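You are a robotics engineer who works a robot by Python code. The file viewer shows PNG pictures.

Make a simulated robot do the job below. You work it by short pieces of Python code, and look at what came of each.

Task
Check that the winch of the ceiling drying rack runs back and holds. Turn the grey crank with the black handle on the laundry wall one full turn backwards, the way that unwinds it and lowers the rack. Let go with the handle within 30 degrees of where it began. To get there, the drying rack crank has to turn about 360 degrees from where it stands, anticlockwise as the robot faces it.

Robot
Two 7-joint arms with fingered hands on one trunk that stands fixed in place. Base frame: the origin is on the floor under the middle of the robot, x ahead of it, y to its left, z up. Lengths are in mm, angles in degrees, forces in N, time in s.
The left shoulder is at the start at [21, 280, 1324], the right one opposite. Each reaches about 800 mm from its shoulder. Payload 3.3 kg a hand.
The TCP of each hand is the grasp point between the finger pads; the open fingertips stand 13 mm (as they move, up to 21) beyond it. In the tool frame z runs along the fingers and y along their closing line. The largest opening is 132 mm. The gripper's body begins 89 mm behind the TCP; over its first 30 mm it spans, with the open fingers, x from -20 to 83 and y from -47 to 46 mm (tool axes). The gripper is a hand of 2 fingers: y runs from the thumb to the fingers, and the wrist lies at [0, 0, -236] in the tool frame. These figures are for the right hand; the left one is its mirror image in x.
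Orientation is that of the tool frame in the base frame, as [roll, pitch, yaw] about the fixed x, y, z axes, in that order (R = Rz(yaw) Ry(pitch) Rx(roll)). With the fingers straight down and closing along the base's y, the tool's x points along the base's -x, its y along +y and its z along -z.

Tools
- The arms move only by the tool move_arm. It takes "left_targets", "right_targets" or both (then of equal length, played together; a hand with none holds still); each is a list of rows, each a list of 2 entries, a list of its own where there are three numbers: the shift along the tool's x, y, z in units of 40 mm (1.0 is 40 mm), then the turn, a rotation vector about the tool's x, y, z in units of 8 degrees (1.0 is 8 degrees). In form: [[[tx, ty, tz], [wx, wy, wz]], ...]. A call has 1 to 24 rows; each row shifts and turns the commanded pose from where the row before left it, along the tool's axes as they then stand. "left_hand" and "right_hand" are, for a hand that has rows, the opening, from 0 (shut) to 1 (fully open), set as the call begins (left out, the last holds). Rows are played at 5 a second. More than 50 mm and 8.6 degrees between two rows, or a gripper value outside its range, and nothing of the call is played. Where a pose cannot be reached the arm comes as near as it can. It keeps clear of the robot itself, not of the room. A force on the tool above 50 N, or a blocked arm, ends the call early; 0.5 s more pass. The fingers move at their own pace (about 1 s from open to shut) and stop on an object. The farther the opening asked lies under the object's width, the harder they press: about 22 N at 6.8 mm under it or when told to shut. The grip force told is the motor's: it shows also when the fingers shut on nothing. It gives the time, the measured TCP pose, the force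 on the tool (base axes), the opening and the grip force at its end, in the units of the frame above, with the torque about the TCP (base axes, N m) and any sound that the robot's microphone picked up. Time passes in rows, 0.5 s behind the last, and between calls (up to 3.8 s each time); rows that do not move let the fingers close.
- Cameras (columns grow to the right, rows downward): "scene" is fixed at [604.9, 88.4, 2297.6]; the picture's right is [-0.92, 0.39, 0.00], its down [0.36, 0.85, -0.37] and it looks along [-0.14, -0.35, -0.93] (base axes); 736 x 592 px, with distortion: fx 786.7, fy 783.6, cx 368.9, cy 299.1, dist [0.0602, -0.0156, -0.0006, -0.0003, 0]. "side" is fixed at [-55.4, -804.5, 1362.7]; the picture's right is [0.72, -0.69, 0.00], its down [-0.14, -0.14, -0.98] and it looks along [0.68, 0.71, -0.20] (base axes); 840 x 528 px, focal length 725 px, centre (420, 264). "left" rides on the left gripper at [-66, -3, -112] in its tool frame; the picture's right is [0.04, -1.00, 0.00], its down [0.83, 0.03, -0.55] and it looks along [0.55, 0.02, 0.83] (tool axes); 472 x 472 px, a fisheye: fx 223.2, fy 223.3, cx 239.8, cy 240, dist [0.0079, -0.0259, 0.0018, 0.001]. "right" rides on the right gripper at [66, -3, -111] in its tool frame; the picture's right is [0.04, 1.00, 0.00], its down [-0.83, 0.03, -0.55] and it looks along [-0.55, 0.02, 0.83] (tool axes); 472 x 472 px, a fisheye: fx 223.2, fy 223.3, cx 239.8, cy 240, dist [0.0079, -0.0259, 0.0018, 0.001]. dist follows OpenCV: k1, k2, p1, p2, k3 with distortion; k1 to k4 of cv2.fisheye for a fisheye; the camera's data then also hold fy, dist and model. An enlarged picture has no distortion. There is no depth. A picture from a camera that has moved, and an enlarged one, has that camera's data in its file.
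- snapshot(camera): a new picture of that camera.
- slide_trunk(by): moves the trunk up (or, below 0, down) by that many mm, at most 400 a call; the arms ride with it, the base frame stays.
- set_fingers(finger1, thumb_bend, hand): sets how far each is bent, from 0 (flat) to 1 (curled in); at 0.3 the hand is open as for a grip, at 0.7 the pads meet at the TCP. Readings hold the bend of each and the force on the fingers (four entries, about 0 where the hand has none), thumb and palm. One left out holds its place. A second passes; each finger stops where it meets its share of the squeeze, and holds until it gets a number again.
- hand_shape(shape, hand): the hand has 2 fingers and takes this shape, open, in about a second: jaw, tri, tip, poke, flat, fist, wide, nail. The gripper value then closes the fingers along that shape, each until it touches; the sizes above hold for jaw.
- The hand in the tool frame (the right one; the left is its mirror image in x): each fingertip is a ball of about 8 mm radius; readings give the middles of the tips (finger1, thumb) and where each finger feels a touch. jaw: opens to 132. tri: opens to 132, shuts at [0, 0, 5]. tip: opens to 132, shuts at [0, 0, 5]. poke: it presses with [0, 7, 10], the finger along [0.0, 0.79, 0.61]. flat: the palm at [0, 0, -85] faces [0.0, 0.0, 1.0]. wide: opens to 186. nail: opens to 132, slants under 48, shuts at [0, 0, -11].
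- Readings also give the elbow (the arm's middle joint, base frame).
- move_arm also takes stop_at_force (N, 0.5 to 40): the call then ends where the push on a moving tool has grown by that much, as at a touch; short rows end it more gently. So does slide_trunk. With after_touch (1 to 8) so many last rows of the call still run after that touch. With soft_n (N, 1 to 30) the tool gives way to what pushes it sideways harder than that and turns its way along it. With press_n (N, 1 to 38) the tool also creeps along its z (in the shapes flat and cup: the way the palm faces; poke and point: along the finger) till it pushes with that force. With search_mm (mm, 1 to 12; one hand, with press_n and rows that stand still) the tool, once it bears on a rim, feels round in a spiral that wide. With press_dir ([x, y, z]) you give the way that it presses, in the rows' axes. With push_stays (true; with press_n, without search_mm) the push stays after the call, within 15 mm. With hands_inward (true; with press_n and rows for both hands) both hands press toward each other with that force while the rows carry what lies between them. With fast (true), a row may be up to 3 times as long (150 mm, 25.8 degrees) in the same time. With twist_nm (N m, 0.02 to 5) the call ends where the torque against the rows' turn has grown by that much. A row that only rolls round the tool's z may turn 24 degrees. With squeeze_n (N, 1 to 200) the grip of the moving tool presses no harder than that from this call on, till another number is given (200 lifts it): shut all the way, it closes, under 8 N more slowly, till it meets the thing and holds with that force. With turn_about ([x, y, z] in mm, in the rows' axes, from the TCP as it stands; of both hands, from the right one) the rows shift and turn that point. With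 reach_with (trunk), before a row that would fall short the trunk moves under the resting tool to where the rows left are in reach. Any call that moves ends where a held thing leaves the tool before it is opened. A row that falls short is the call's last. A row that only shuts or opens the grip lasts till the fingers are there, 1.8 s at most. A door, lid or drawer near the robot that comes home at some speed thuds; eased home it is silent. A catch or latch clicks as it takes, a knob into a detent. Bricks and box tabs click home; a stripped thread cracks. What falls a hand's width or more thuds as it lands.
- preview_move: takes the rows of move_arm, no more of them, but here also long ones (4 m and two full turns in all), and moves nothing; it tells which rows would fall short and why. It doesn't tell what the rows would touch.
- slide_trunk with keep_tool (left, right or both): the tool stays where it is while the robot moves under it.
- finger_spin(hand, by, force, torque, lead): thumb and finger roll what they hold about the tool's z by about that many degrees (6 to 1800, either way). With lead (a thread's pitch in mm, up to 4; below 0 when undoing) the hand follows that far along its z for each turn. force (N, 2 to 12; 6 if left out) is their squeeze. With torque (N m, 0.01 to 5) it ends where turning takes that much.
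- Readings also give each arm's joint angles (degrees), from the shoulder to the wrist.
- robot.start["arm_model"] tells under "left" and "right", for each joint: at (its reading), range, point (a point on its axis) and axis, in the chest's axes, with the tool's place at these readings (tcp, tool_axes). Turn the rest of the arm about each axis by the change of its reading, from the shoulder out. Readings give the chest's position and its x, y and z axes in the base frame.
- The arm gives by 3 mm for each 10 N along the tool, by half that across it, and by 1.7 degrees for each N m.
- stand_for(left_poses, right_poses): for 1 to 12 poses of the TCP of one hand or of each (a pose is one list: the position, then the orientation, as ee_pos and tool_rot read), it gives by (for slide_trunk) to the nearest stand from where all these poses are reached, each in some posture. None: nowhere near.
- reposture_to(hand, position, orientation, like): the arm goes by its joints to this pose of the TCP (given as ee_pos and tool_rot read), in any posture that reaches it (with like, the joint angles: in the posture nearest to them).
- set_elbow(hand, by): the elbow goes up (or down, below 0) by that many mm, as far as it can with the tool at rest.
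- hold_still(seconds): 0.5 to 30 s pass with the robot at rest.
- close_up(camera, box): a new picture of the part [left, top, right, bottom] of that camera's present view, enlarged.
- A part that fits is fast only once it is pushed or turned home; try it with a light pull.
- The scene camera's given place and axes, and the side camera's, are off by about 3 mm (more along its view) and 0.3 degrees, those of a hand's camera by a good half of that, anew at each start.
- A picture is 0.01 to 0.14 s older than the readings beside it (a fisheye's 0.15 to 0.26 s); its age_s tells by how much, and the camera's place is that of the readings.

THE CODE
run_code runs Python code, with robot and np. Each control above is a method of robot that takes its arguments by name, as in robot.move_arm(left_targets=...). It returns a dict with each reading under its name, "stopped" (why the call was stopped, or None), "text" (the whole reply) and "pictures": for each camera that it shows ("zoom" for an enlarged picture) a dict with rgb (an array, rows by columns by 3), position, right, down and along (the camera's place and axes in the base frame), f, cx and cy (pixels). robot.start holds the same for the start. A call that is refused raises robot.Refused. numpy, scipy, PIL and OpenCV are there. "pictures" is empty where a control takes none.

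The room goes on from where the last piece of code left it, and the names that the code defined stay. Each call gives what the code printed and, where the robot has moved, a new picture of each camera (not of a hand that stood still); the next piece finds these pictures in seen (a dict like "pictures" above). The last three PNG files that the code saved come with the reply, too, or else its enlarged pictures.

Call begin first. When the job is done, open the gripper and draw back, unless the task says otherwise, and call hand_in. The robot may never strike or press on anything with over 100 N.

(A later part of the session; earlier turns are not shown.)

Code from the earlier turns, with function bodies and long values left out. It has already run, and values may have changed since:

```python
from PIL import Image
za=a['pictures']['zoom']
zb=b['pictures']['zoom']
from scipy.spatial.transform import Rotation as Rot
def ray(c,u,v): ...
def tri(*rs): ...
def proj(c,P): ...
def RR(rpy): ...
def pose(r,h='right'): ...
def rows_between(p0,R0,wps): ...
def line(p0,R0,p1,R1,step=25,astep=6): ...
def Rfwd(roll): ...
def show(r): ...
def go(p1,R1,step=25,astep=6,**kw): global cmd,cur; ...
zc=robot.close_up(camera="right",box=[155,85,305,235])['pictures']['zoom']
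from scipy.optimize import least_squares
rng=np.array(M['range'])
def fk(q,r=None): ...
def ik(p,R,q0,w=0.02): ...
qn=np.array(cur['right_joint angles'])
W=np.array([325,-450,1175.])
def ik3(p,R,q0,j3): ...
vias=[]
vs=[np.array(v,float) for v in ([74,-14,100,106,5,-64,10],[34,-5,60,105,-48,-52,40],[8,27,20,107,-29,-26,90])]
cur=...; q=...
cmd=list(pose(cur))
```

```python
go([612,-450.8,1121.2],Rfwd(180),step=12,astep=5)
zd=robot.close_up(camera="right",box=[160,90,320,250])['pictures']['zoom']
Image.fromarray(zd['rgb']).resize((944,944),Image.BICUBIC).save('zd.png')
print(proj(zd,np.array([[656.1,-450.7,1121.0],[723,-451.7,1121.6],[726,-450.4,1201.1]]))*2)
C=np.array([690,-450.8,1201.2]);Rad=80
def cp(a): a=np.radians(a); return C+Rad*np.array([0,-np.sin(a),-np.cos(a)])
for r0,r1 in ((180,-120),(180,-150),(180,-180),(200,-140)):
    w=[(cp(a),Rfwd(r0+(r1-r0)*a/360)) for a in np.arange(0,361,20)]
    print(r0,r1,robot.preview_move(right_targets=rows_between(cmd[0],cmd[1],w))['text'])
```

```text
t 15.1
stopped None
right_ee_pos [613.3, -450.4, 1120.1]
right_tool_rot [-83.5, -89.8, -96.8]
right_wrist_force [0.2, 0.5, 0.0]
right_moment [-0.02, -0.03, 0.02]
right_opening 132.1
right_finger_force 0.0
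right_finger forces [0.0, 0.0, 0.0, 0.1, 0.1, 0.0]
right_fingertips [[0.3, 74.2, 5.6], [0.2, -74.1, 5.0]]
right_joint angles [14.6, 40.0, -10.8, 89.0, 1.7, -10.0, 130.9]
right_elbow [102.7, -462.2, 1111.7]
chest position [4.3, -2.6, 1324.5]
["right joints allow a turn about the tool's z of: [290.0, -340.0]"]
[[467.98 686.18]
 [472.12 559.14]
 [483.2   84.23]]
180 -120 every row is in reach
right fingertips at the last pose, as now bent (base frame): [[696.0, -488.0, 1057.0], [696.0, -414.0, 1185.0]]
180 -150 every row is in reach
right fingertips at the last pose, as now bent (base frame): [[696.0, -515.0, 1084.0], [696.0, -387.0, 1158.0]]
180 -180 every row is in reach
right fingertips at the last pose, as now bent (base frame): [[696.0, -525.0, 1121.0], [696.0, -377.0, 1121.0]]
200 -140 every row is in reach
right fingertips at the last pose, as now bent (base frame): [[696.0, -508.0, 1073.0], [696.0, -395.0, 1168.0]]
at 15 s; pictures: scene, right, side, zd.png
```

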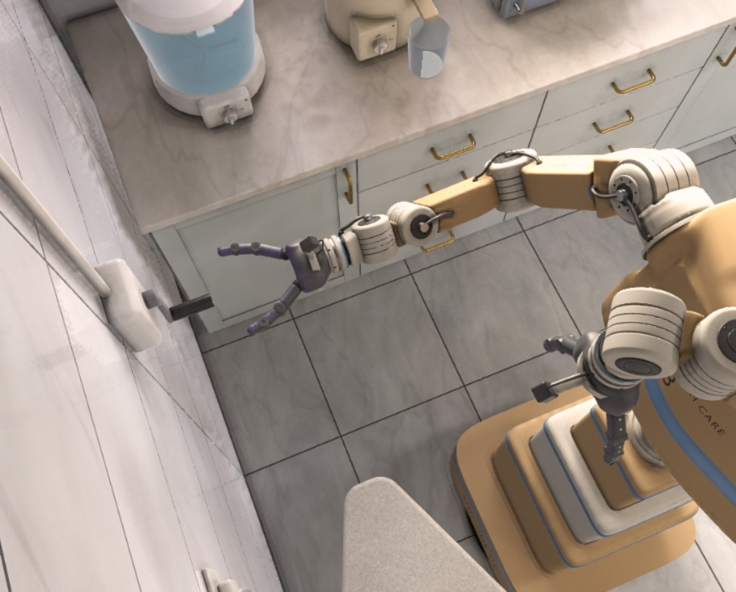

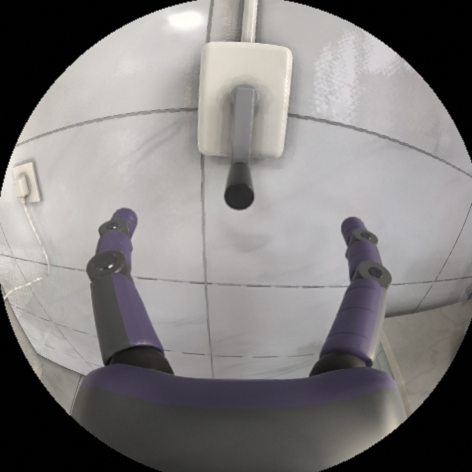

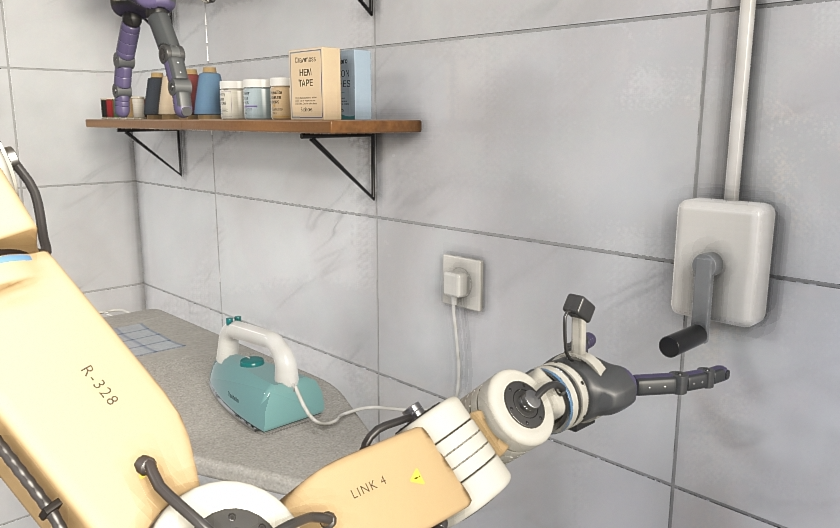

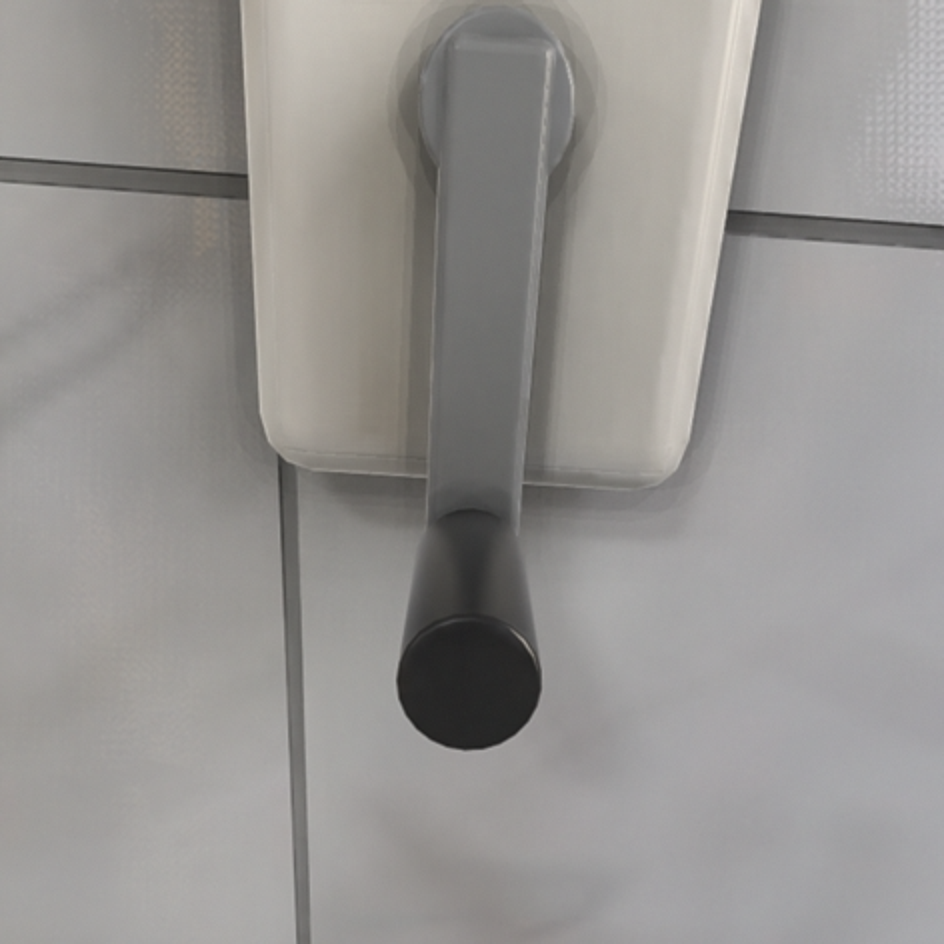

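```python
obs={'tip':[(za,388,440),(zb,604,273),(zc,757/2,665/2),(zd,469/2,683/2)],
'base':[(za,467,406),(zb,436,333),(zc,710/2,575/2),(zd,472/2,557/2)],
'hub':[(za,480,223),(zb,377,260),(zc,384/2,562/2),(zd,497/2,88/2)]}
for k,v in obs.items():
    print(k,tri(*[ray(*o) for o in v]),'hand only',tri(*[ray(*o) for o in v[2:]]))
def onx(r,x): o,d=r; return o+d*(x-o[0])/d[0]
for k,x in (('tip',656),('base',723),('hub',724)):
    print(k,[onx(ray(*o),x) for o in (obs[k][0],obs[k][2],obs[k][3])])
print('dia',np.linalg.norm(onx(ray(zd,397/2,683/2),656)-onx(ray(zd,542/2,683/2),656)))
# wall direction from the horizontal grout line
def plane(c,a,b):
    o,d1=ray(c,*a);_,d2=ray(c,*b);n=np.cross(d1,d2);return o,n/np.linalg.norm(n)
o1,n1=plane(za,(70,166),(835,279));o2,n2=plane(zd,(0,170/2),(940/2,236/2));o3,n3=plane(zc,(463/2,5/2),(465/2,940/2))
for n in (n1,n2,n3):
    d=np.cross(n,[0,0,1]);print(d/np.linalg.norm(d))
o,n=plane(zb,(0,200),(352,588)); d=np.cross(n,[0,0,1]);print(d/np.linalg.norm(d))
```

```text
tip (array([ 656.17, -450.7 , 1121.13]), [2.6, 4.3, 1.7, 0.4]) hand only (array([ 660.18, -451.04, 1120.14]), [0.3, 0.3])
base (array([ 723.  , -451.65, 1121.72]), [3.2, 4.2, 1.0, 0.3]) hand only (array([ 726.9 , -451.74, 1121.02]), [0.1, 0.1])
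hub (array([ 725.72, -451.15, 1200.87]), [2.8, 4.4, 0.9, 1.6]) hand only (array([ 723.02, -452.7 , 1200.46]), [0.0, 0.0])
tip [array([ 656.  , -453.19, 1122.97]), array([ 656.  , -452.54, 1121.28]), array([ 656.  , -450.82, 1121.59])]
base [array([ 723.  , -454.72, 1123.64]), array([ 723.  , -452.72, 1121.72]), array([ 723.  , -451.64, 1122.05])]
hub [array([ 724.  , -453.7 , 1203.66]), array([ 724.  , -452.46, 1200.57]), array([ 724.  , -452.72, 1200.54])]
dia 22.727364911385195
[ 0.  1. -0.]
[ 0.97  0.24 -0.  ]
[ 0.03  1.   -0.  ]
[ 0.37 -0.93  0.  ]
at 15 s; pictures: none, as the robot has not moved
```

```python
C=np.array([691,-451.7,1201.2]);Rad=80
go([640,-451.7,1121.4],Rfwd(180),step=6,right_hand=0.5)
go(cp(0),Rfwd(180),step=6,stop_at_force=6)
ze=robot.close_up(camera="side",box=[570,220,790,420])
```

```text
t 16.6
stopped None
right_ee_pos [640.1, -452.5, 1119.9]
right_tool_rot [-132.4, -89.9, -47.9]
right_wrist_force [-0.5, 0.3, 0.1]
right_moment [0.0, -0.01, 0.02]
right_opening 67.8
right_finger_force 4.6
right_finger forces [0.0, 0.0, 0.0, 0.0, 0.0, 0.1]
right_fingertips [[-0.2, 37.0, 4.5], [-0.3, -45.3, 4.8]]
right_joint angles [21.2, 37.6, -12.8, 81.5, -0.1, -8.0, 129.3]
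right_elbow [130.9, -452.2, 1113.3]
chest position [4.4, -2.8, 1324.5]
["right joints allow a turn about the tool's z of: [270.0, -350.0]"]
t 19.1
stopped None
right_ee_pos [691.1, -451.0, 1120.5]
right_tool_rot [66.6, -90.0, 113.2]
right_wrist_force [0.3, 0.0, -0.6]
right_moment [-0.05, 0.04, 0.03]
right_opening 65.9
right_finger_force 0.0
right_finger forces [0.1, 0.0, 0.0, 0.0, 0.1, 0.0]
right_fingertips [[0.8, 40.6, 5.0], [0.0, -42.1, 5.0]]
right_joint angles [33.9, 32.3, -16.2, 64.5, -2.7, -2.4, 125.6]
right_elbow [182.1, -429.2, 1132.7]
chest position [4.8, -2.6, 1324.5]
["right joints allow a turn about the tool's z of: [240.0, -360.0]"]
at 19 s; pictures: scene, right, side, 028_zoom.png
```

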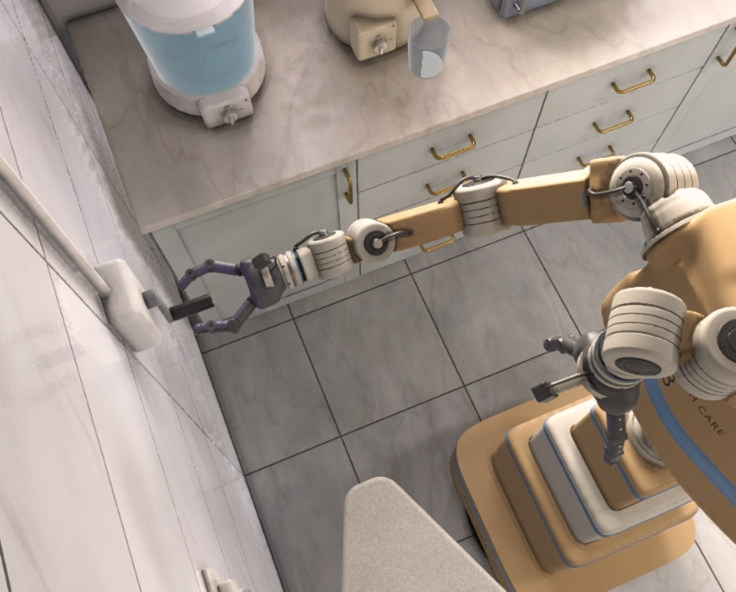

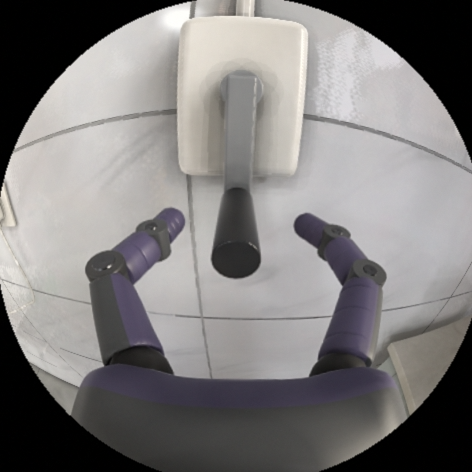

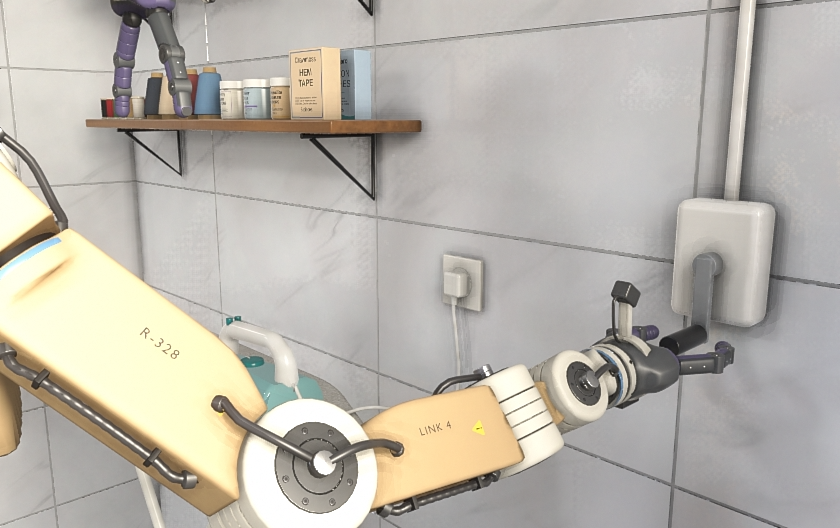

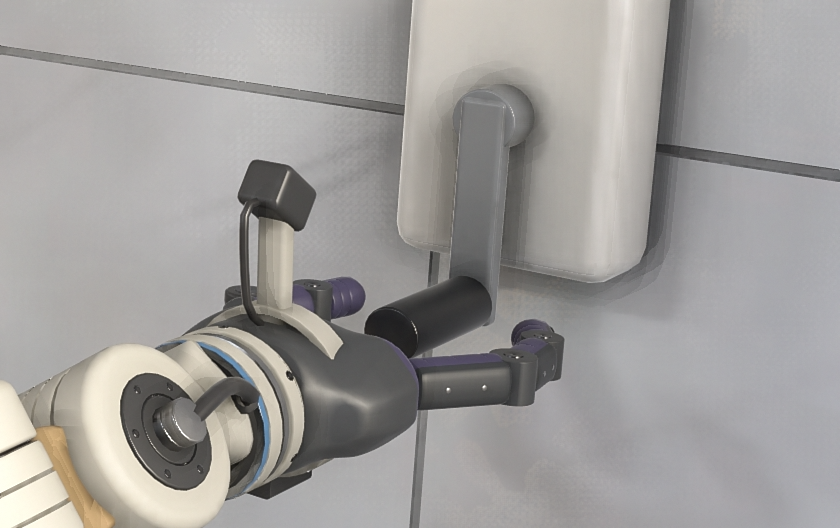

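```python
Z=[[0,0,0],[0,0,0]]
cur=robot.move_arm(right_targets=[Z]*8,right_hand=0.0); show(cur)
print(cur['right_bend'])
zf=robot.close_up(camera="right",box=[160,130,320,290])
```

```text
t 22.6
stopped None
right_ee_pos [690.8, -451.9, 1121.1]
right_tool_rot [-104.1, -90.0, -76.1]
right_wrist_force [2.0, 2.7, 1.1]
right_moment [0.0, -0.02, 0.03]
right_opening 17.8
right_finger_force 21.7
right_finger forces [20.1, 0.0, 0.1, 0.0, 21.7, 0.0]
right_fingertips [[0.2, 15.1, 5.0], [0.1, -18.1, 4.1]]
right_joint angles [34.0, 32.3, -16.2, 64.4, -2.7, -2.4, 125.7]
right_elbow [183.3, -428.2, 1128.9]
chest position [6.1, -2.4, 1323.6]
["right joints allow a turn about the tool's z of: [240.0, -360.0]"]
[0.66, 0.64]
at 23 s; pictures: scene, right, side, 031_zoom.png
```

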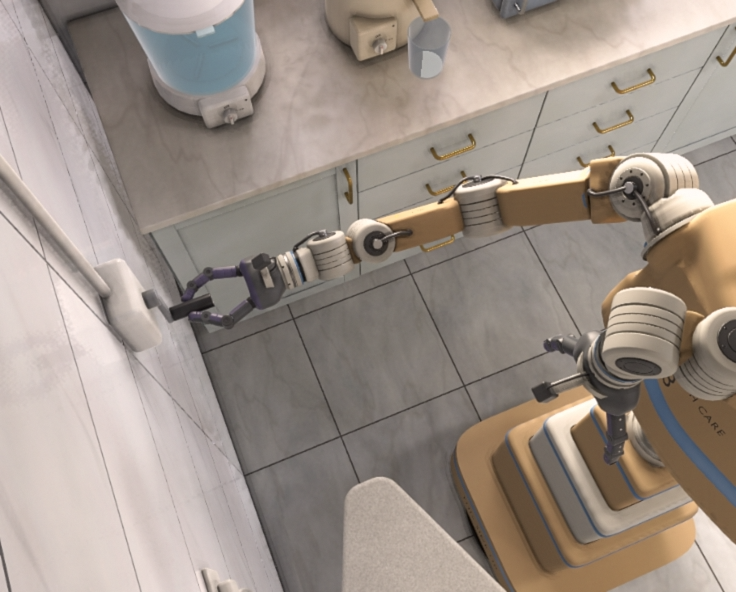

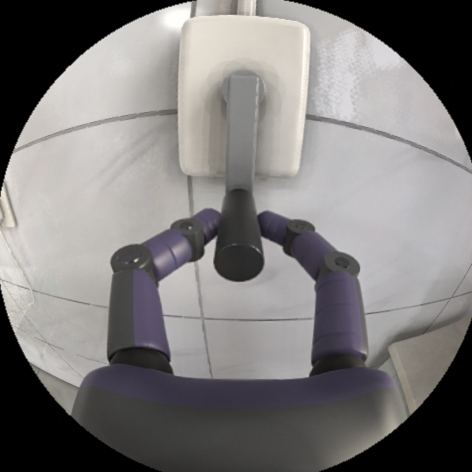

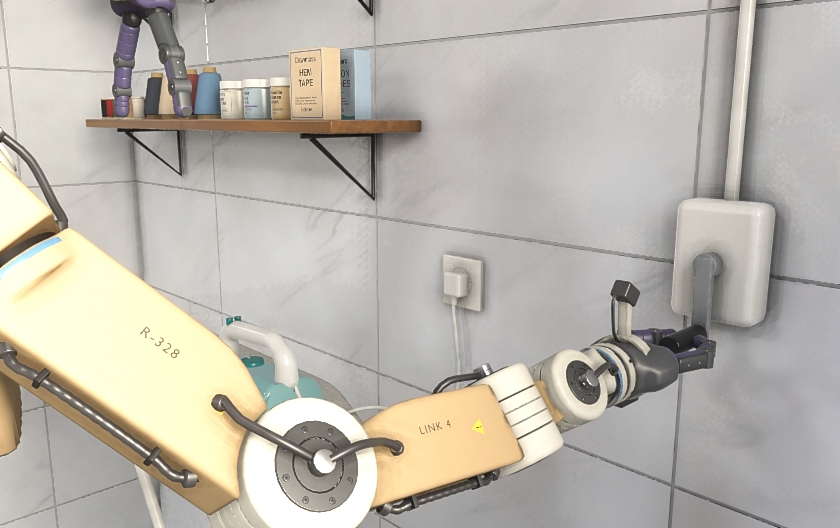

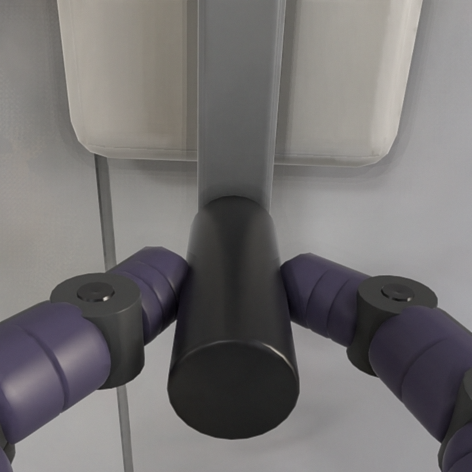

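```python
ang=0;log=[]
def rollf(a): return 180-a
def status(r):
    p,R=pose(r);d=p-C
    a=np.degrees(np.arctan2(-d[1],-d[2]));a+=360*round((ang-a)/360)
    er=np.array([0,d[1],d[2]]);rad=np.linalg.norm(er);er/=rad
    et=np.array([0,-np.cos(np.radians(a)),np.sin(np.radians(a))])
    F=np.array(r['right_wrist_force'])
    print(f"cmd {ang:.0f} meas {a:.1f} r {rad:.1f} x {p[0]:.1f} Ft {F@et:.1f} Fr {F@er:.1f} Fx {F[0]:.1f} M {r['right_moment']} open {r['right_opening']} ff {r['right_finger forces']} tips {r['right_fingertips']} q {r['right_joint angles']} stop {r['stopped']}")
    ex=[l for l in r['text'].split('\n') if not l.startswith(('left_','right_','t:','chest','trunk','right joints'))]
    if ex: print(ex)
    return F@et,F@er
def turn(a1,da=3,**kw):
    global cur,cmd,ang
    n=int(np.ceil(abs(a1-ang)/da))
    w=[(cp(a),Rfwd(rollf(a))) for a in np.linspace(ang,a1,n+1)[1:]]
    cur=robot.move_arm(right_targets=rows_between(cmd[0],cmd[1],w)+[Z]*2,**kw)
    if cur['stopped']:
        cmd=list(pose(cur));d=cmd[0]-C;a=np.degrees(np.arctan2(-d[1],-d[2]));ang=a+360*round((ang-a)/360)
    else: cmd=list(w[-1]);ang=a1
    return status(cur)
for a in (10,20,30):
    ft,fr=turn(a,da=2.5,stop_at_force=20)
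    if cur['stopped'] or abs(fr)>8 or abs(ft)>18: break
zf=robot.close_up(camera="right",box=[160,130,320,290])
```

```text
cmd 10 meas 8.6 r 79.8 x 693.8 Ft -3.1 Fr -3.5 Fx 1.9 M [-0.01, 0.01, 0.0] open 17.8 ff [19.4, 0.0, 0.0, 0.0, 22.9, 0.1] tips [[0.2, 15.1, 5.0], [0.1, -18.1, 4.1]] q [35.5, 34.9, -19.0, 62.0, -2.7, 0.0, 119.3] stop None
cmd 20 meas 19.4 r 79.3 x 692.3 Ft -3.1 Fr -3.8 Fx 0.6 M [0.02, 0.03, 0.04] open 17.8 ff [19.5, 0.0, 0.1, 0.0, 23.1, 0.1] tips [[0.2, 15.1, 5.0], [0.1, -18.1, 4.1]] q [37.4, 38.1, -24.6, 60.3, -0.1, 1.5, 114.3] stop None
cmd 30 meas 28.0 r 78.2 x 692.9 Ft -3.1 Fr -4.0 Fx 0.7 M [0.02, -0.01, 0.02] open 17.8 ff [19.5, 0.1, 0.0, 0.0, 23.1, 0.0] tips [[0.2, 15.1, 5.0], [0.1, -18.1, 4.1]] q [39.1, 40.4, -27.5, 59.2, 0.1, 2.3, 107.8] stop None
at 27 s; pictures: scene, right, side, 036_zoom.png
```

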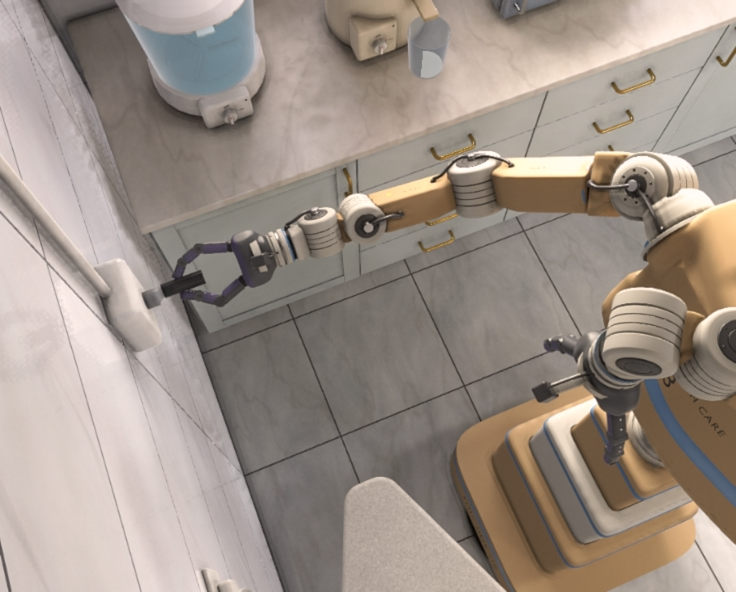

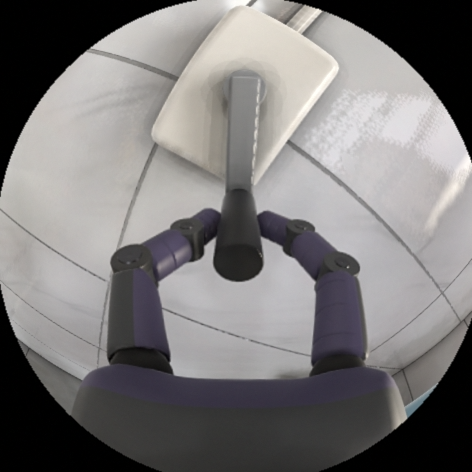

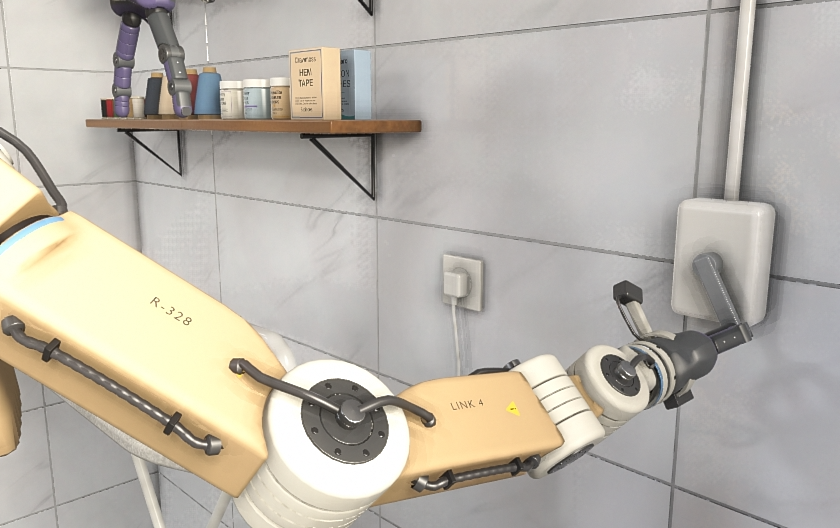

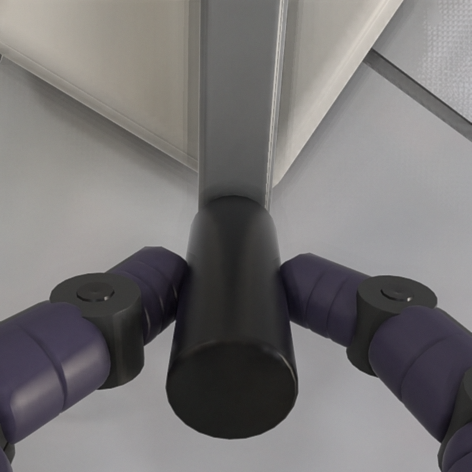

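```python
def run_to(aend,step=15):
    global Rad
    while ang<aend-0.1:
        ft,fr=turn(min(ang+step,aend),da=3,stop_at_force=20)
        if cur['stopped'] or abs(fr)>10 or abs(ft)>18 or cur['right_opening']<15: print('HALT');break
        Rad+=float(np.clip(0.2*fr,-1,1)); print('   Rad',round(Rad,1))
Rad-=0.8
run_to(150)
zf=robot.close_up(camera="right",box=[160,130,320,290])
```

```text
cmd 45 meas 43.0 r 79.2 x 692.3 Ft -3.9 Fr -3.3 Fx -0.8 M [0.05, -0.01, 0.04] open 17.8 ff [19.4, 0.0, 0.1, 0.0, 23.2, 0.0] tips [[0.2, 15.1, 5.0], [0.1, -18.1, 4.1]] q [42.0, 43.7, -32.1, 57.8, 0.4, 3.7, 97.5] stop None
   Rad 78.5
cmd 60 meas 57.2 r 78.6 x 692.4 Ft -4.0 Fr -4.4 Fx -1.4 M [0.06, 0.01, 0.05] open 17.8 ff [19.8, 0.0, 0.0, 0.0, 23.5, 0.0] tips [[0.2, 15.1, 5.0], [0.1, -18.1, 4.1]] q [44.9, 46.9, -36.7, 58.0, 0.9, 3.2, 86.8] stop None
   Rad 77.7
cmd 75 meas 72.3 r 77.9 x 693.3 Ft -3.2 Fr -1.2 Fx 0.0 M [0.06, 0.01, -0.02] open 17.8 ff [19.5, 0.0, 0.0, 0.1, 22.8, 0.0] tips [[0.2, 15.1, 5.0], [0.1, -18.1, 4.1]] q [47.9, 49.9, -41.1, 59.6, 1.1, 2.0, 76.1] stop None
   Rad 77.4
cmd 90 meas 88.8 r 76.6 x 692.4 Ft -3.6 Fr -3.0 Fx -0.1 M [0.04, 0.01, -0.04] open 17.8 ff [19.1, 0.1, 0.1, 0.0, 23.6, 0.1] tips [[0.2, 15.1, 5.0], [0.1, -18.1, 4.1]] q [52.3, 53.2, -48.0, 61.4, 2.1, 0.7, 66.4] stop None
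   Rad 76.8
cmd 105 meas 104.1 r 76.7 x 692.0 Ft -4.5 Fr -3.9 Fx -0.2 M [0.01, 0.0, 0.02] open 17.8 ff [19.4, 0.0, 0.0, 0.0, 23.6, 0.1] tips [[0.2, 15.1, 5.0], [0.1, -18.1, 4.1]] q [55.8, 55.6, -52.1, 64.3, 1.9, -2.0, 54.5] stop None
   Rad 76.0
cmd 120 meas 119.9 r 76.8 x 693.2 Ft -3.6 Fr -2.0 Fx 1.4 M [0.04, 0.04, 0.0] open 17.8 ff [19.3, 0.0, 0.0, 0.0, 23.1, 0.0] tips [[0.2, 15.1, 5.0], [0.1, -18.1, 4.1]] q [59.4, 57.3, -55.9, 67.8, 1.5, -5.4, 42.4] stop None
   Rad 75.6
cmd 135 meas 134.4 r 75.7 x 691.7 Ft -4.4 Fr 0.8 Fx 1.6 M [0.08, 0.01, 0.0] open 17.8 ff [18.9, 0.0, 0.0, 0.0, 22.7, 0.1] tips [[0.2, 15.1, 5.0], [0.1, -18.1, 4.1]] q [62.6, 58.3, -59.6, 71.3, 1.5, -9.2, 29.6] stop None
   Rad 75.8
cmd 150 meas 148.9 r 76.8 x 692.0 Ft -1.9 Fr -0.5 Fx 1.0 M [0.07, 0.01, -0.04] open 17.8 ff [19.3, 0.0, 0.0, 0.0, 22.7, 0.0] tips [[0.2, 15.1, 5.0], [0.1, -18.1, 4.1]] q [68.3, 59.6, -66.8, 74.5, 1.9, -12.7, 18.1] stop None
   Rad 75.7
at 40 s; pictures: scene, right, side, 046_zoom.png
```

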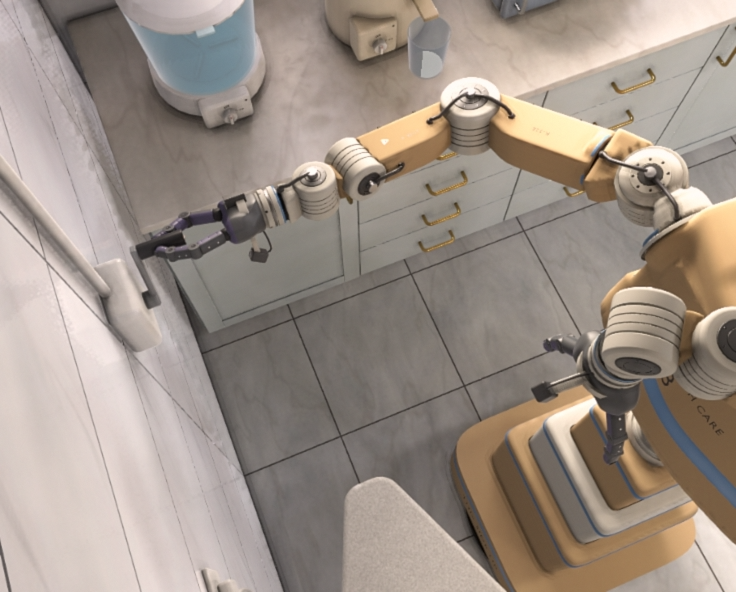

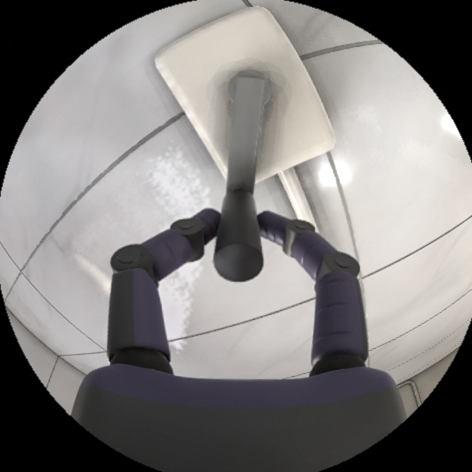

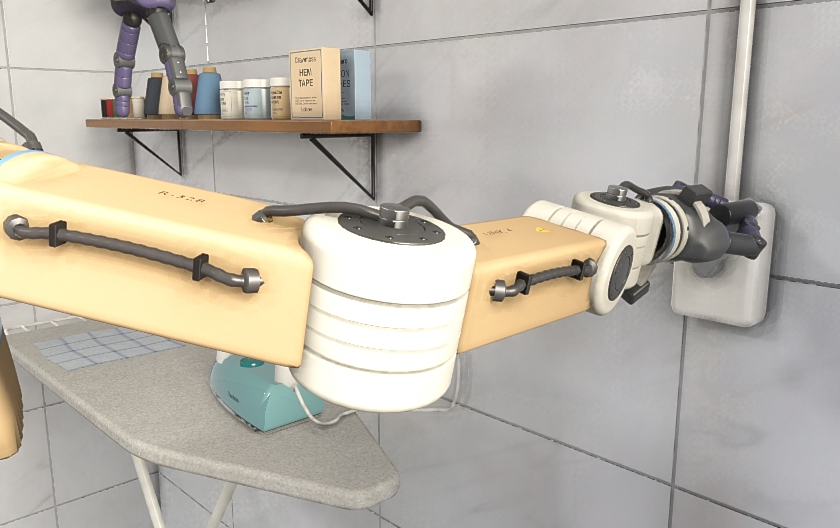

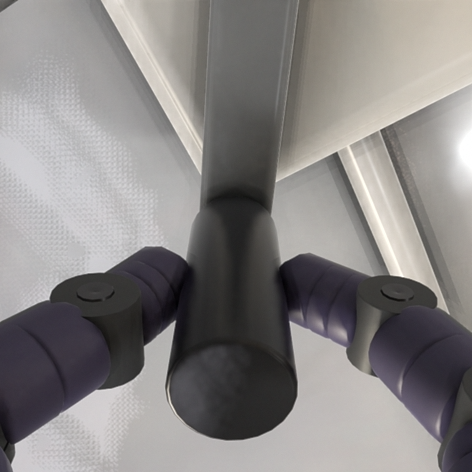

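```python
run_to(270)
print(cur['right_elbow'])
zf=robot.close_up(camera="right",box=[160,130,320,290])
```

```text
cmd 165 meas 164.0 r 76.8 x 692.8 Ft -2.5 Fr -0.4 Fx 1.4 M [0.1, 0.01, -0.02] open 17.8 ff [19.1, 0.0, 0.0, 0.0, 22.6, 0.0] tips [[0.2, 15.1, 5.0], [0.1, -18.1, 4.1]] q [71.1, 59.4, -70.1, 77.7, 2.2, -16.3, 4.4] stop None
   Rad 75.6
cmd 180 meas 179.3 r 78.2 x 693.1 Ft -2.5 Fr 0.2 Fx 1.7 M [0.1, 0.0, 0.0] open 17.7 ff [19.3, 0.1, 0.0, 0.0, 22.4, 0.0] tips [[0.2, 15.1, 5.0], [0.1, -18.1, 4.1]] q [73.4, 58.8, -73.5, 80.7, 3.2, -20.6, -9.6] stop None
   Rad 75.6
cmd 195 meas 194.3 r 78.3 x 692.8 Ft -2.7 Fr 2.5 Fx 1.1 M [0.08, -0.03, -0.01] open 17.7 ff [19.3, 0.0, 0.1, 0.0, 21.9, 0.1] tips [[0.2, 15.1, 5.0], [0.1, -18.1, 4.1]] q [75.0, 57.7, -77.2, 82.7, 5.2, -23.9, -23.9] stop None
   Rad 76.1
cmd 210 meas 209.9 r 78.8 x 691.5 Ft -1.9 Fr 1.8 Fx 1.4 M [0.08, 0.0, 0.04] open 17.7 ff [19.2, 0.0, 0.0, 0.1, 21.9, 0.0] tips [[0.2, 15.1, 5.0], [0.1, -18.1, 4.1]] q [77.5, 56.6, -83.4, 84.4, 8.5, -26.9, -37.7] stop None
   Rad 76.5
cmd 225 meas 225.3 r 78.4 x 692.1 Ft -2.1 Fr 3.7 Fx 1.3 M [0.06, -0.03, 0.02] open 17.7 ff [19.1, 0.0, 0.0, 0.0, 21.7, 0.1] tips [[0.2, 15.1, 5.0], [0.1, -18.1, 4.1]] q [78.3, 55.1, -87.6, 85.1, 11.5, -29.2, -52.2] stop None
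   Rad 77.2
cmd 240 meas 239.0 r 80.2 x 692.1 Ft -2.1 Fr 1.4 Fx 0.8 M [0.07, 0.03, 0.02] open 17.7 ff [19.4, 0.1, 0.0, 0.0, 21.8, 0.0] tips [[0.2, 15.1, 5.0], [0.1, -18.1, 4.1]] q [78.8, 53.5, -92.1, 85.1, 15.6, -30.8, -66.8] stop None
   Rad 77.5
cmd 255 meas 255.2 r 79.7 x 690.7 Ft -2.8 Fr 2.7 Fx -0.4 M [0.08, 0.0, 0.02] open 17.7 ff [19.0, 0.2, 0.0, 0.0, 21.6, 0.0] tips [[0.2, 15.1, 5.0], [0.1, -18.1, 4.1]] q [78.7, 51.6, -97.1, 84.0, 20.5, -31.9, -81.6] stop None
   Rad 78.0
cmd 270 meas 269.3 r 80.1 x 692.4 Ft -1.7 Fr 2.2 Fx 2.8 M [0.0, 0.01, 0.0] open 17.7 ff [18.8, 0.0, 0.0, 0.1, 21.4, 0.0] tips [[0.2, 15.1, 5.0], [0.1, -18.1, 4.1]] q [79.7, 49.8, -104.1, 82.0, 25.5, -32.3, -94.4] stop None
   Rad 78.5
[224.8, -483.6, 1279.6]
at 52 s; pictures: scene, right, side, 056_zoom.png
```

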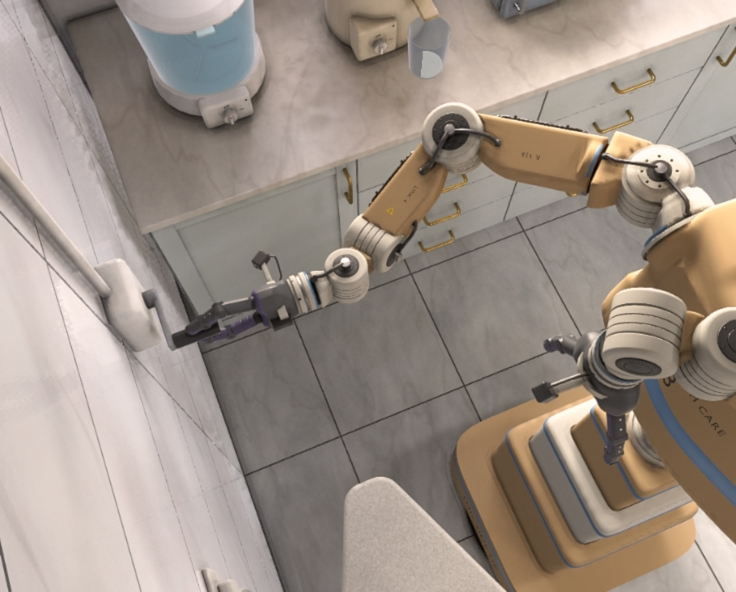

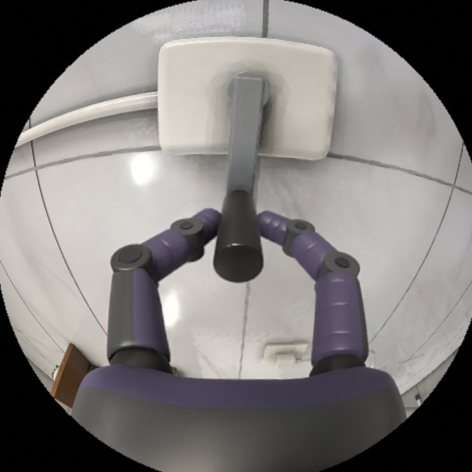

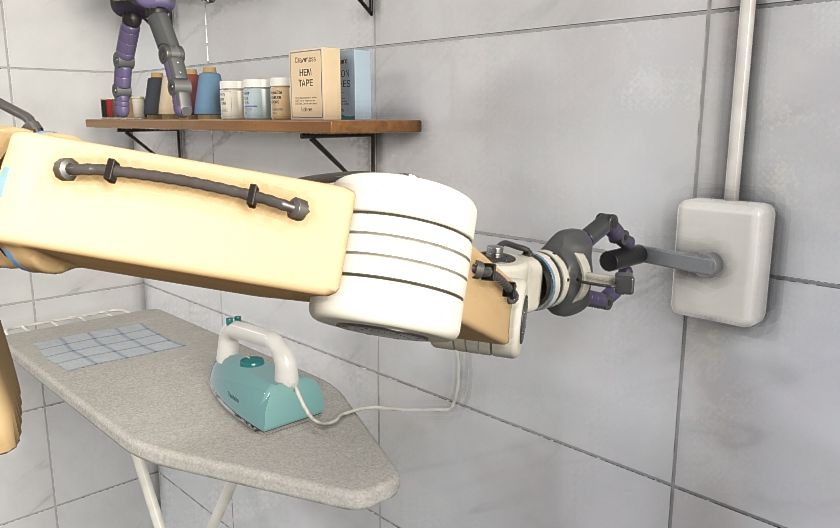

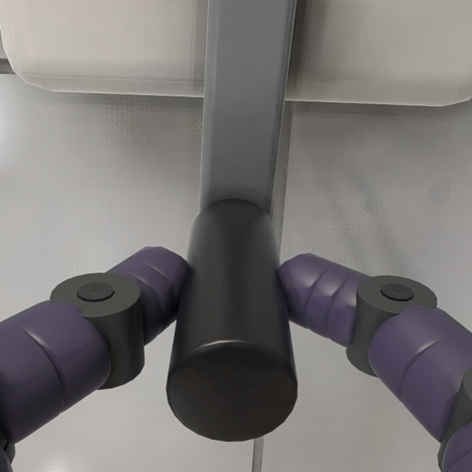

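```python
def rollf(a): return 180-a if a<=270 else -90-(a-270)*0.85
w=[(cp(a),Rfwd(rollf(a))) for a in np.arange(275,361,5)]
pv=robot.preview_move(right_targets=rows_between(cmd[0],cmd[1],w));print(pv['text'])
if 'every row is in reach' in pv['text']:
    run_to(360)
print(cur['right_elbow'])
zf=robot.close_up(camera="side",box=[630,180,810,380])
```

```text
every row is in reach
right fingertips at the last pose, as now bent (base frame): [[697.0, -467.0, 1119.0], [696.0, -434.0, 1127.0]]
cmd 285 meas 283.2 r 79.9 x 691.8 Ft -2.9 Fr 2.0 Fx -0.5 M [-0.06, 0.0, 0.02] open 17.7 ff [19.2, 0.0, 0.0, 0.1, 22.1, 0.0] tips [[0.4, 14.9, 5.5], [0.1, -18.1, 4.1]] q [79.2, 48.1, -108.7, 78.9, 29.4, -31.4, -105.7] stop None
   Rad 78.9
cmd 300 meas 297.2 r 80.5 x 692.3 Ft -3.7 Fr 0.9 Fx -0.3 M [-0.15, -0.01, 0.0] open 17.7 ff [19.7, 0.0, 0.0, 0.0, 22.9, 0.0] tips [[0.4, 14.9, 5.5], [0.1, -18.1, 4.1]] q [78.7, 46.8, -113.2, 75.3, 32.8, -30.0, -116.1] stop None
   Rad 79.1
cmd 315 meas 312.0 r 82.1 x 691.5 Ft -5.5 Fr 1.8 Fx 1.3 M [-0.23, -0.05, 0.01] open 17.7 ff [20.0, 0.1, 0.1, 0.0, 23.7, 0.1] tips [[0.4, 14.9, 5.5], [-0.7, -18.1, 5.0]] q [78.3, 45.8, -117.5, 71.4, 35.7, -28.5, -125.5] stop None
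   Rad 79.4
cmd 330 meas 327.0 r 79.4 x 691.1 Ft -6.4 Fr -0.1 Fx -0.2 M [-0.28, -0.02, 0.01] open 17.7 ff [20.2, 0.0, 0.1, 0.0, 25.0, 0.1] tips [[0.4, 14.9, 5.5], [-0.7, -18.1, 5.0]] q [78.1, 44.9, -121.8, 66.6, 37.7, -26.1, -134.2] stop None
   Rad 79.4
cmd 345 meas 342.5 r 80.4 x 692.2 Ft -7.3 Fr 0.6 Fx 0.4 M [-0.27, -0.03, 0.04] open 17.7 ff [18.7, 0.0, 0.1, 0.0, 25.4, 0.0] tips [[0.4, 14.9, 5.5], [0.0, -19.1, 5.5]] q [78.0, 44.4, -125.9, 62.2, 39.6, -24.4, -142.5] stop None
   Rad 79.5
cmd 360 meas 357.1 r 79.2 x 692.2 Ft -6.9 Fr -0.9 Fx -1.6 M [-0.31, 0.01, 0.05] open 17.8 ff [19.0, 0.0, 0.0, 0.0, 26.1, 0.0] tips [[0.4, 14.9, 5.5], [0.0, -19.1, 5.5]] q [78.5, 44.2, -130.1, 57.7, 40.4, -22.1, -150.2] stop None
   Rad 79.3
[235.1, -467.0, 1262.9]
at 62 s; pictures: scene, right, side, 065_zoom.png
```

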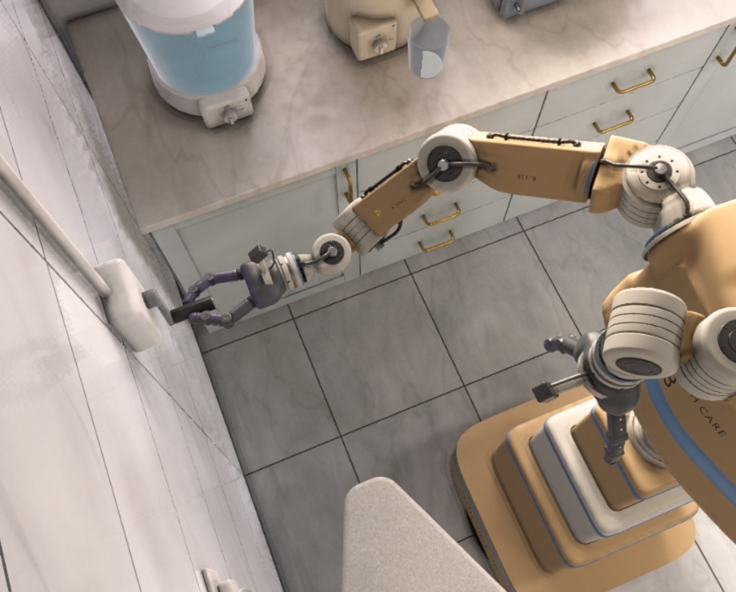

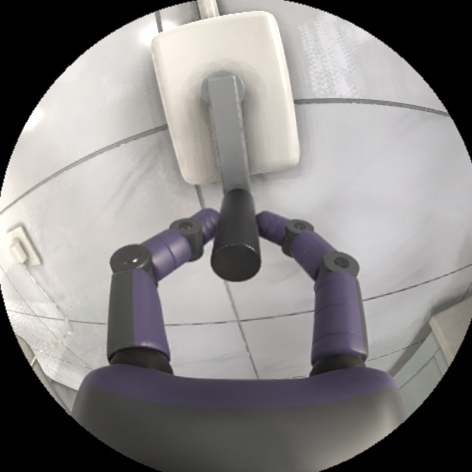

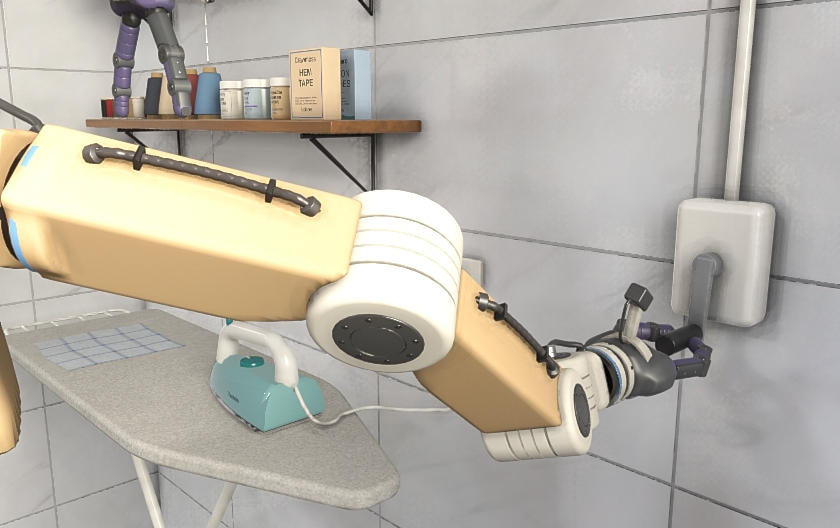

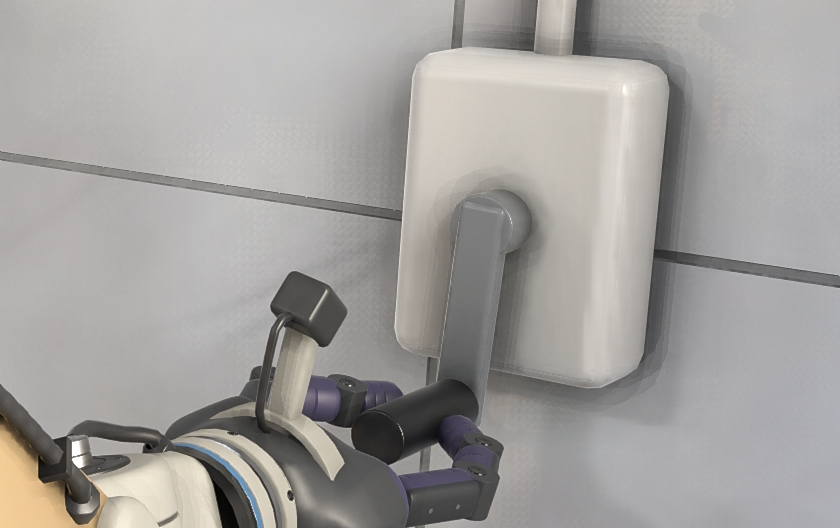

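```python
def rollf(a): return -166.5-(a-360)*2.0
turn(363.5,da=1.2,stop_at_force=20)
cur=robot.move_arm(right_targets=[Z]*6,right_hand=0.5);show(cur)
if cur['right_opening']>55:
    go(cmd[0]+[-110,0,0],cmd[1],step=8,stop_at_force=8)
zg=robot.close_up(camera="side",box=[630,180,810,380])['pictures']['zoom']
```

```text
cmd 364 meas 360.1 r 79.5 x 691.9 Ft -5.2 Fr 0.6 Fx 1.4 M [-0.1, 0.01, 0.03] open 17.8 ff [19.7, 0.0, 0.0, 0.0, 24.4, 0.1] tips [[0.4, 14.9, 5.5], [0.0, -19.1, 5.5]] q [79.7, 44.2, -132.4, 57.7, 40.6, -22.8, -155.5] stop None
t 66.2
stopped None
right_ee_pos [693.1, -452.6, 1121.0]
right_tool_rot [-92.9, -84.1, -86.9]
right_wrist_force [-0.6, 1.0, 0.3]
right_moment [0.02, -0.02, -0.02]
right_opening 65.4
right_finger_force 0.0
right_finger forces [0.1, 0.0, 0.0, 0.0, 0.0, 0.1]
right_fingertips [[-0.1, 40.8, 6.8], [0.0, -42.4, 5.0]]
right_joint angles [79.7, 44.1, -132.4, 57.7, 40.4, -22.8, -155.6]
right_elbow [238.1, -467.6, 1267.0]
chest position [5.0, -3.4, 1324.8]
["right joints allow a turn about the tool's z of: [360.0, -20.0]"]
t 70.8
stopped None
right_ee_pos [590.2, -455.8, 1121.1]
right_tool_rot [-91.6, -83.7, -88.7]
right_wrist_force [0.0, 0.9, -0.2]
right_moment [0.02, 0.0, 0.0]
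right_opening 65.4
right_finger_force 0.1
right_finger forces [0.0, 0.0, 0.0, 0.1, 0.0, 0.0]
right_fingertips [[-0.1, 40.8, 6.8], [0.1, -41.3, 4.4]]
right_joint angles [87.5, 58.0, -146.4, 88.4, 58.8, -31.3, -173.8]
right_elbow [188.6, -516.5, 1292.8]
chest position [4.3, -3.9, 1325.7]
['right hand out of reach, approached as far as the arm can: row 14 (row 14: joint 3, 7 at its end (1 is at the shoulder); short by 9.0 mm and 0.0 degrees)', "right joints allow a turn about the tool's z of: [360.0, 0.0]"]
at 71 s; pictures: scene, right, side, 070_zoom.png
```

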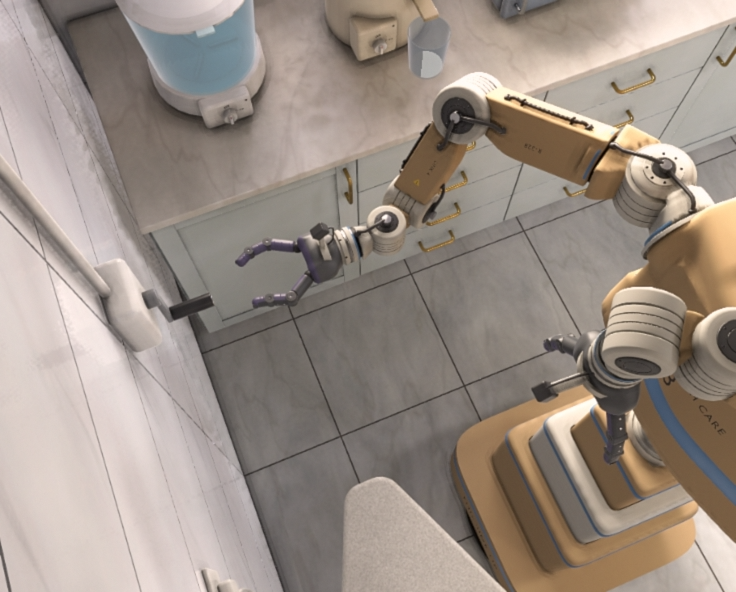

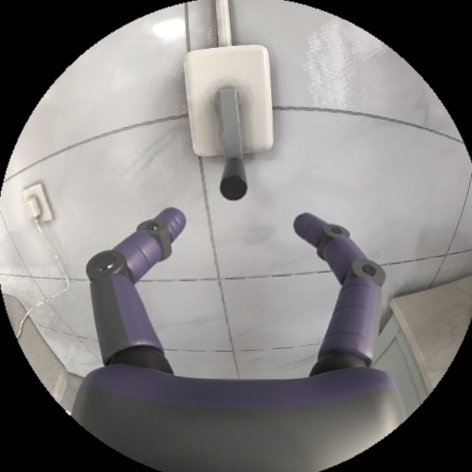

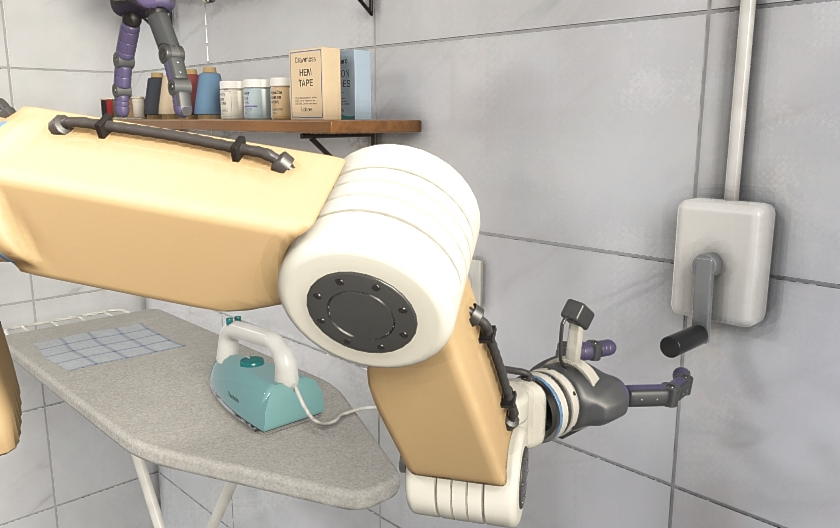

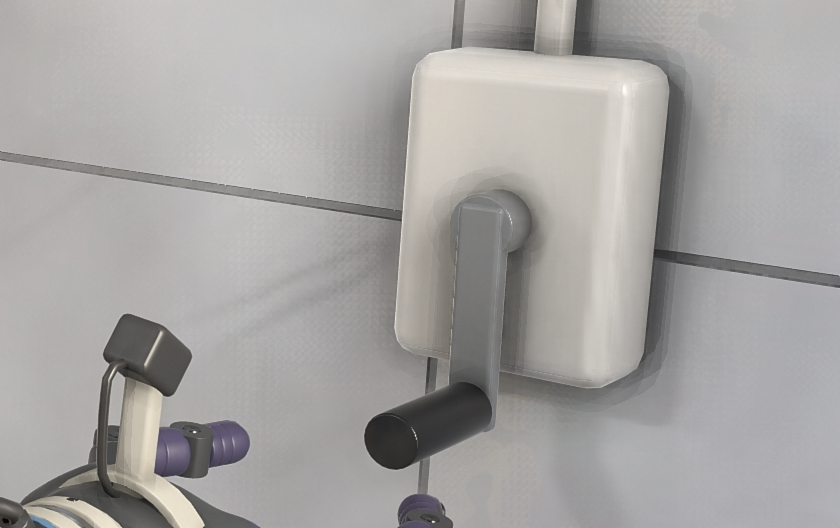

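```python
cmd=list(pose(cur))
w=line(cmd[0],cmd[1],[540,-455,1150],Rfwd(-80),step=10,astep=6)
pv=robot.preview_move(right_targets=rows_between(cmd[0],cmd[1],w));print(pv['text'])
if 'every row is in reach' in pv['text']:
    go([540,-455,1150],Rfwd(-80),step=10,astep=6,right_hand=1.0)
cur=robot.hold_still(seconds=5)
zh=robot.close_up(camera="side",box=[630,180,810,380])['pictures']['zoom']
def cen(z):
    g=z['rgb'][370:480,350:500].astype(float).mean(2)<60
    yy,xx=np.nonzero(g);return np.array([xx.mean()+350,yy.mean()+370])
print(cen(za),cen(zg),cen(zh))
d=onx(ray(zh,*cen(zh)),685)-onx(ray(za,*cen(za)),685);print(d,np.degrees(-d[1]/80))
```

```text
every row is in reach
right fingertips at the last pose, as now bent (base frame): [[547.0, -450.0, 1110.0], [545.0, -464.0, 1191.0]]
t 74.3
stopped None
right_ee_pos [540.8, -457.1, 1150.2]
right_tool_rot [-89.7, 10.6, -89.6]
right_wrist_force [0.2, -0.2, 0.0]
right_moment [0.0, 0.0, 0.0]
right_opening 131.4
right_finger_force 0.0
right_finger forces [0.0, 0.0, 0.0, 0.0, 0.0, 0.1]
right_fingertips [[-0.7, 74.1, 4.8], [0.3, -73.8, 5.2]]
right_joint angles [70.6, 74.5, -116.8, 105.2, 51.6, -24.1, -97.2]
right_elbow [112.0, -553.4, 1279.8]
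chest position [5.0, -5.0, 1328.2]
["right joints allow a turn about the tool's z of: [270.0, -80.0]"]
[421.63 424.41] [422.92 425.38] [423.05 425.46]
[ 0.   -0.65 -0.31] 0.46433803250715655
at 79 s; pictures: scene, right, side, 075_zoom.png
```

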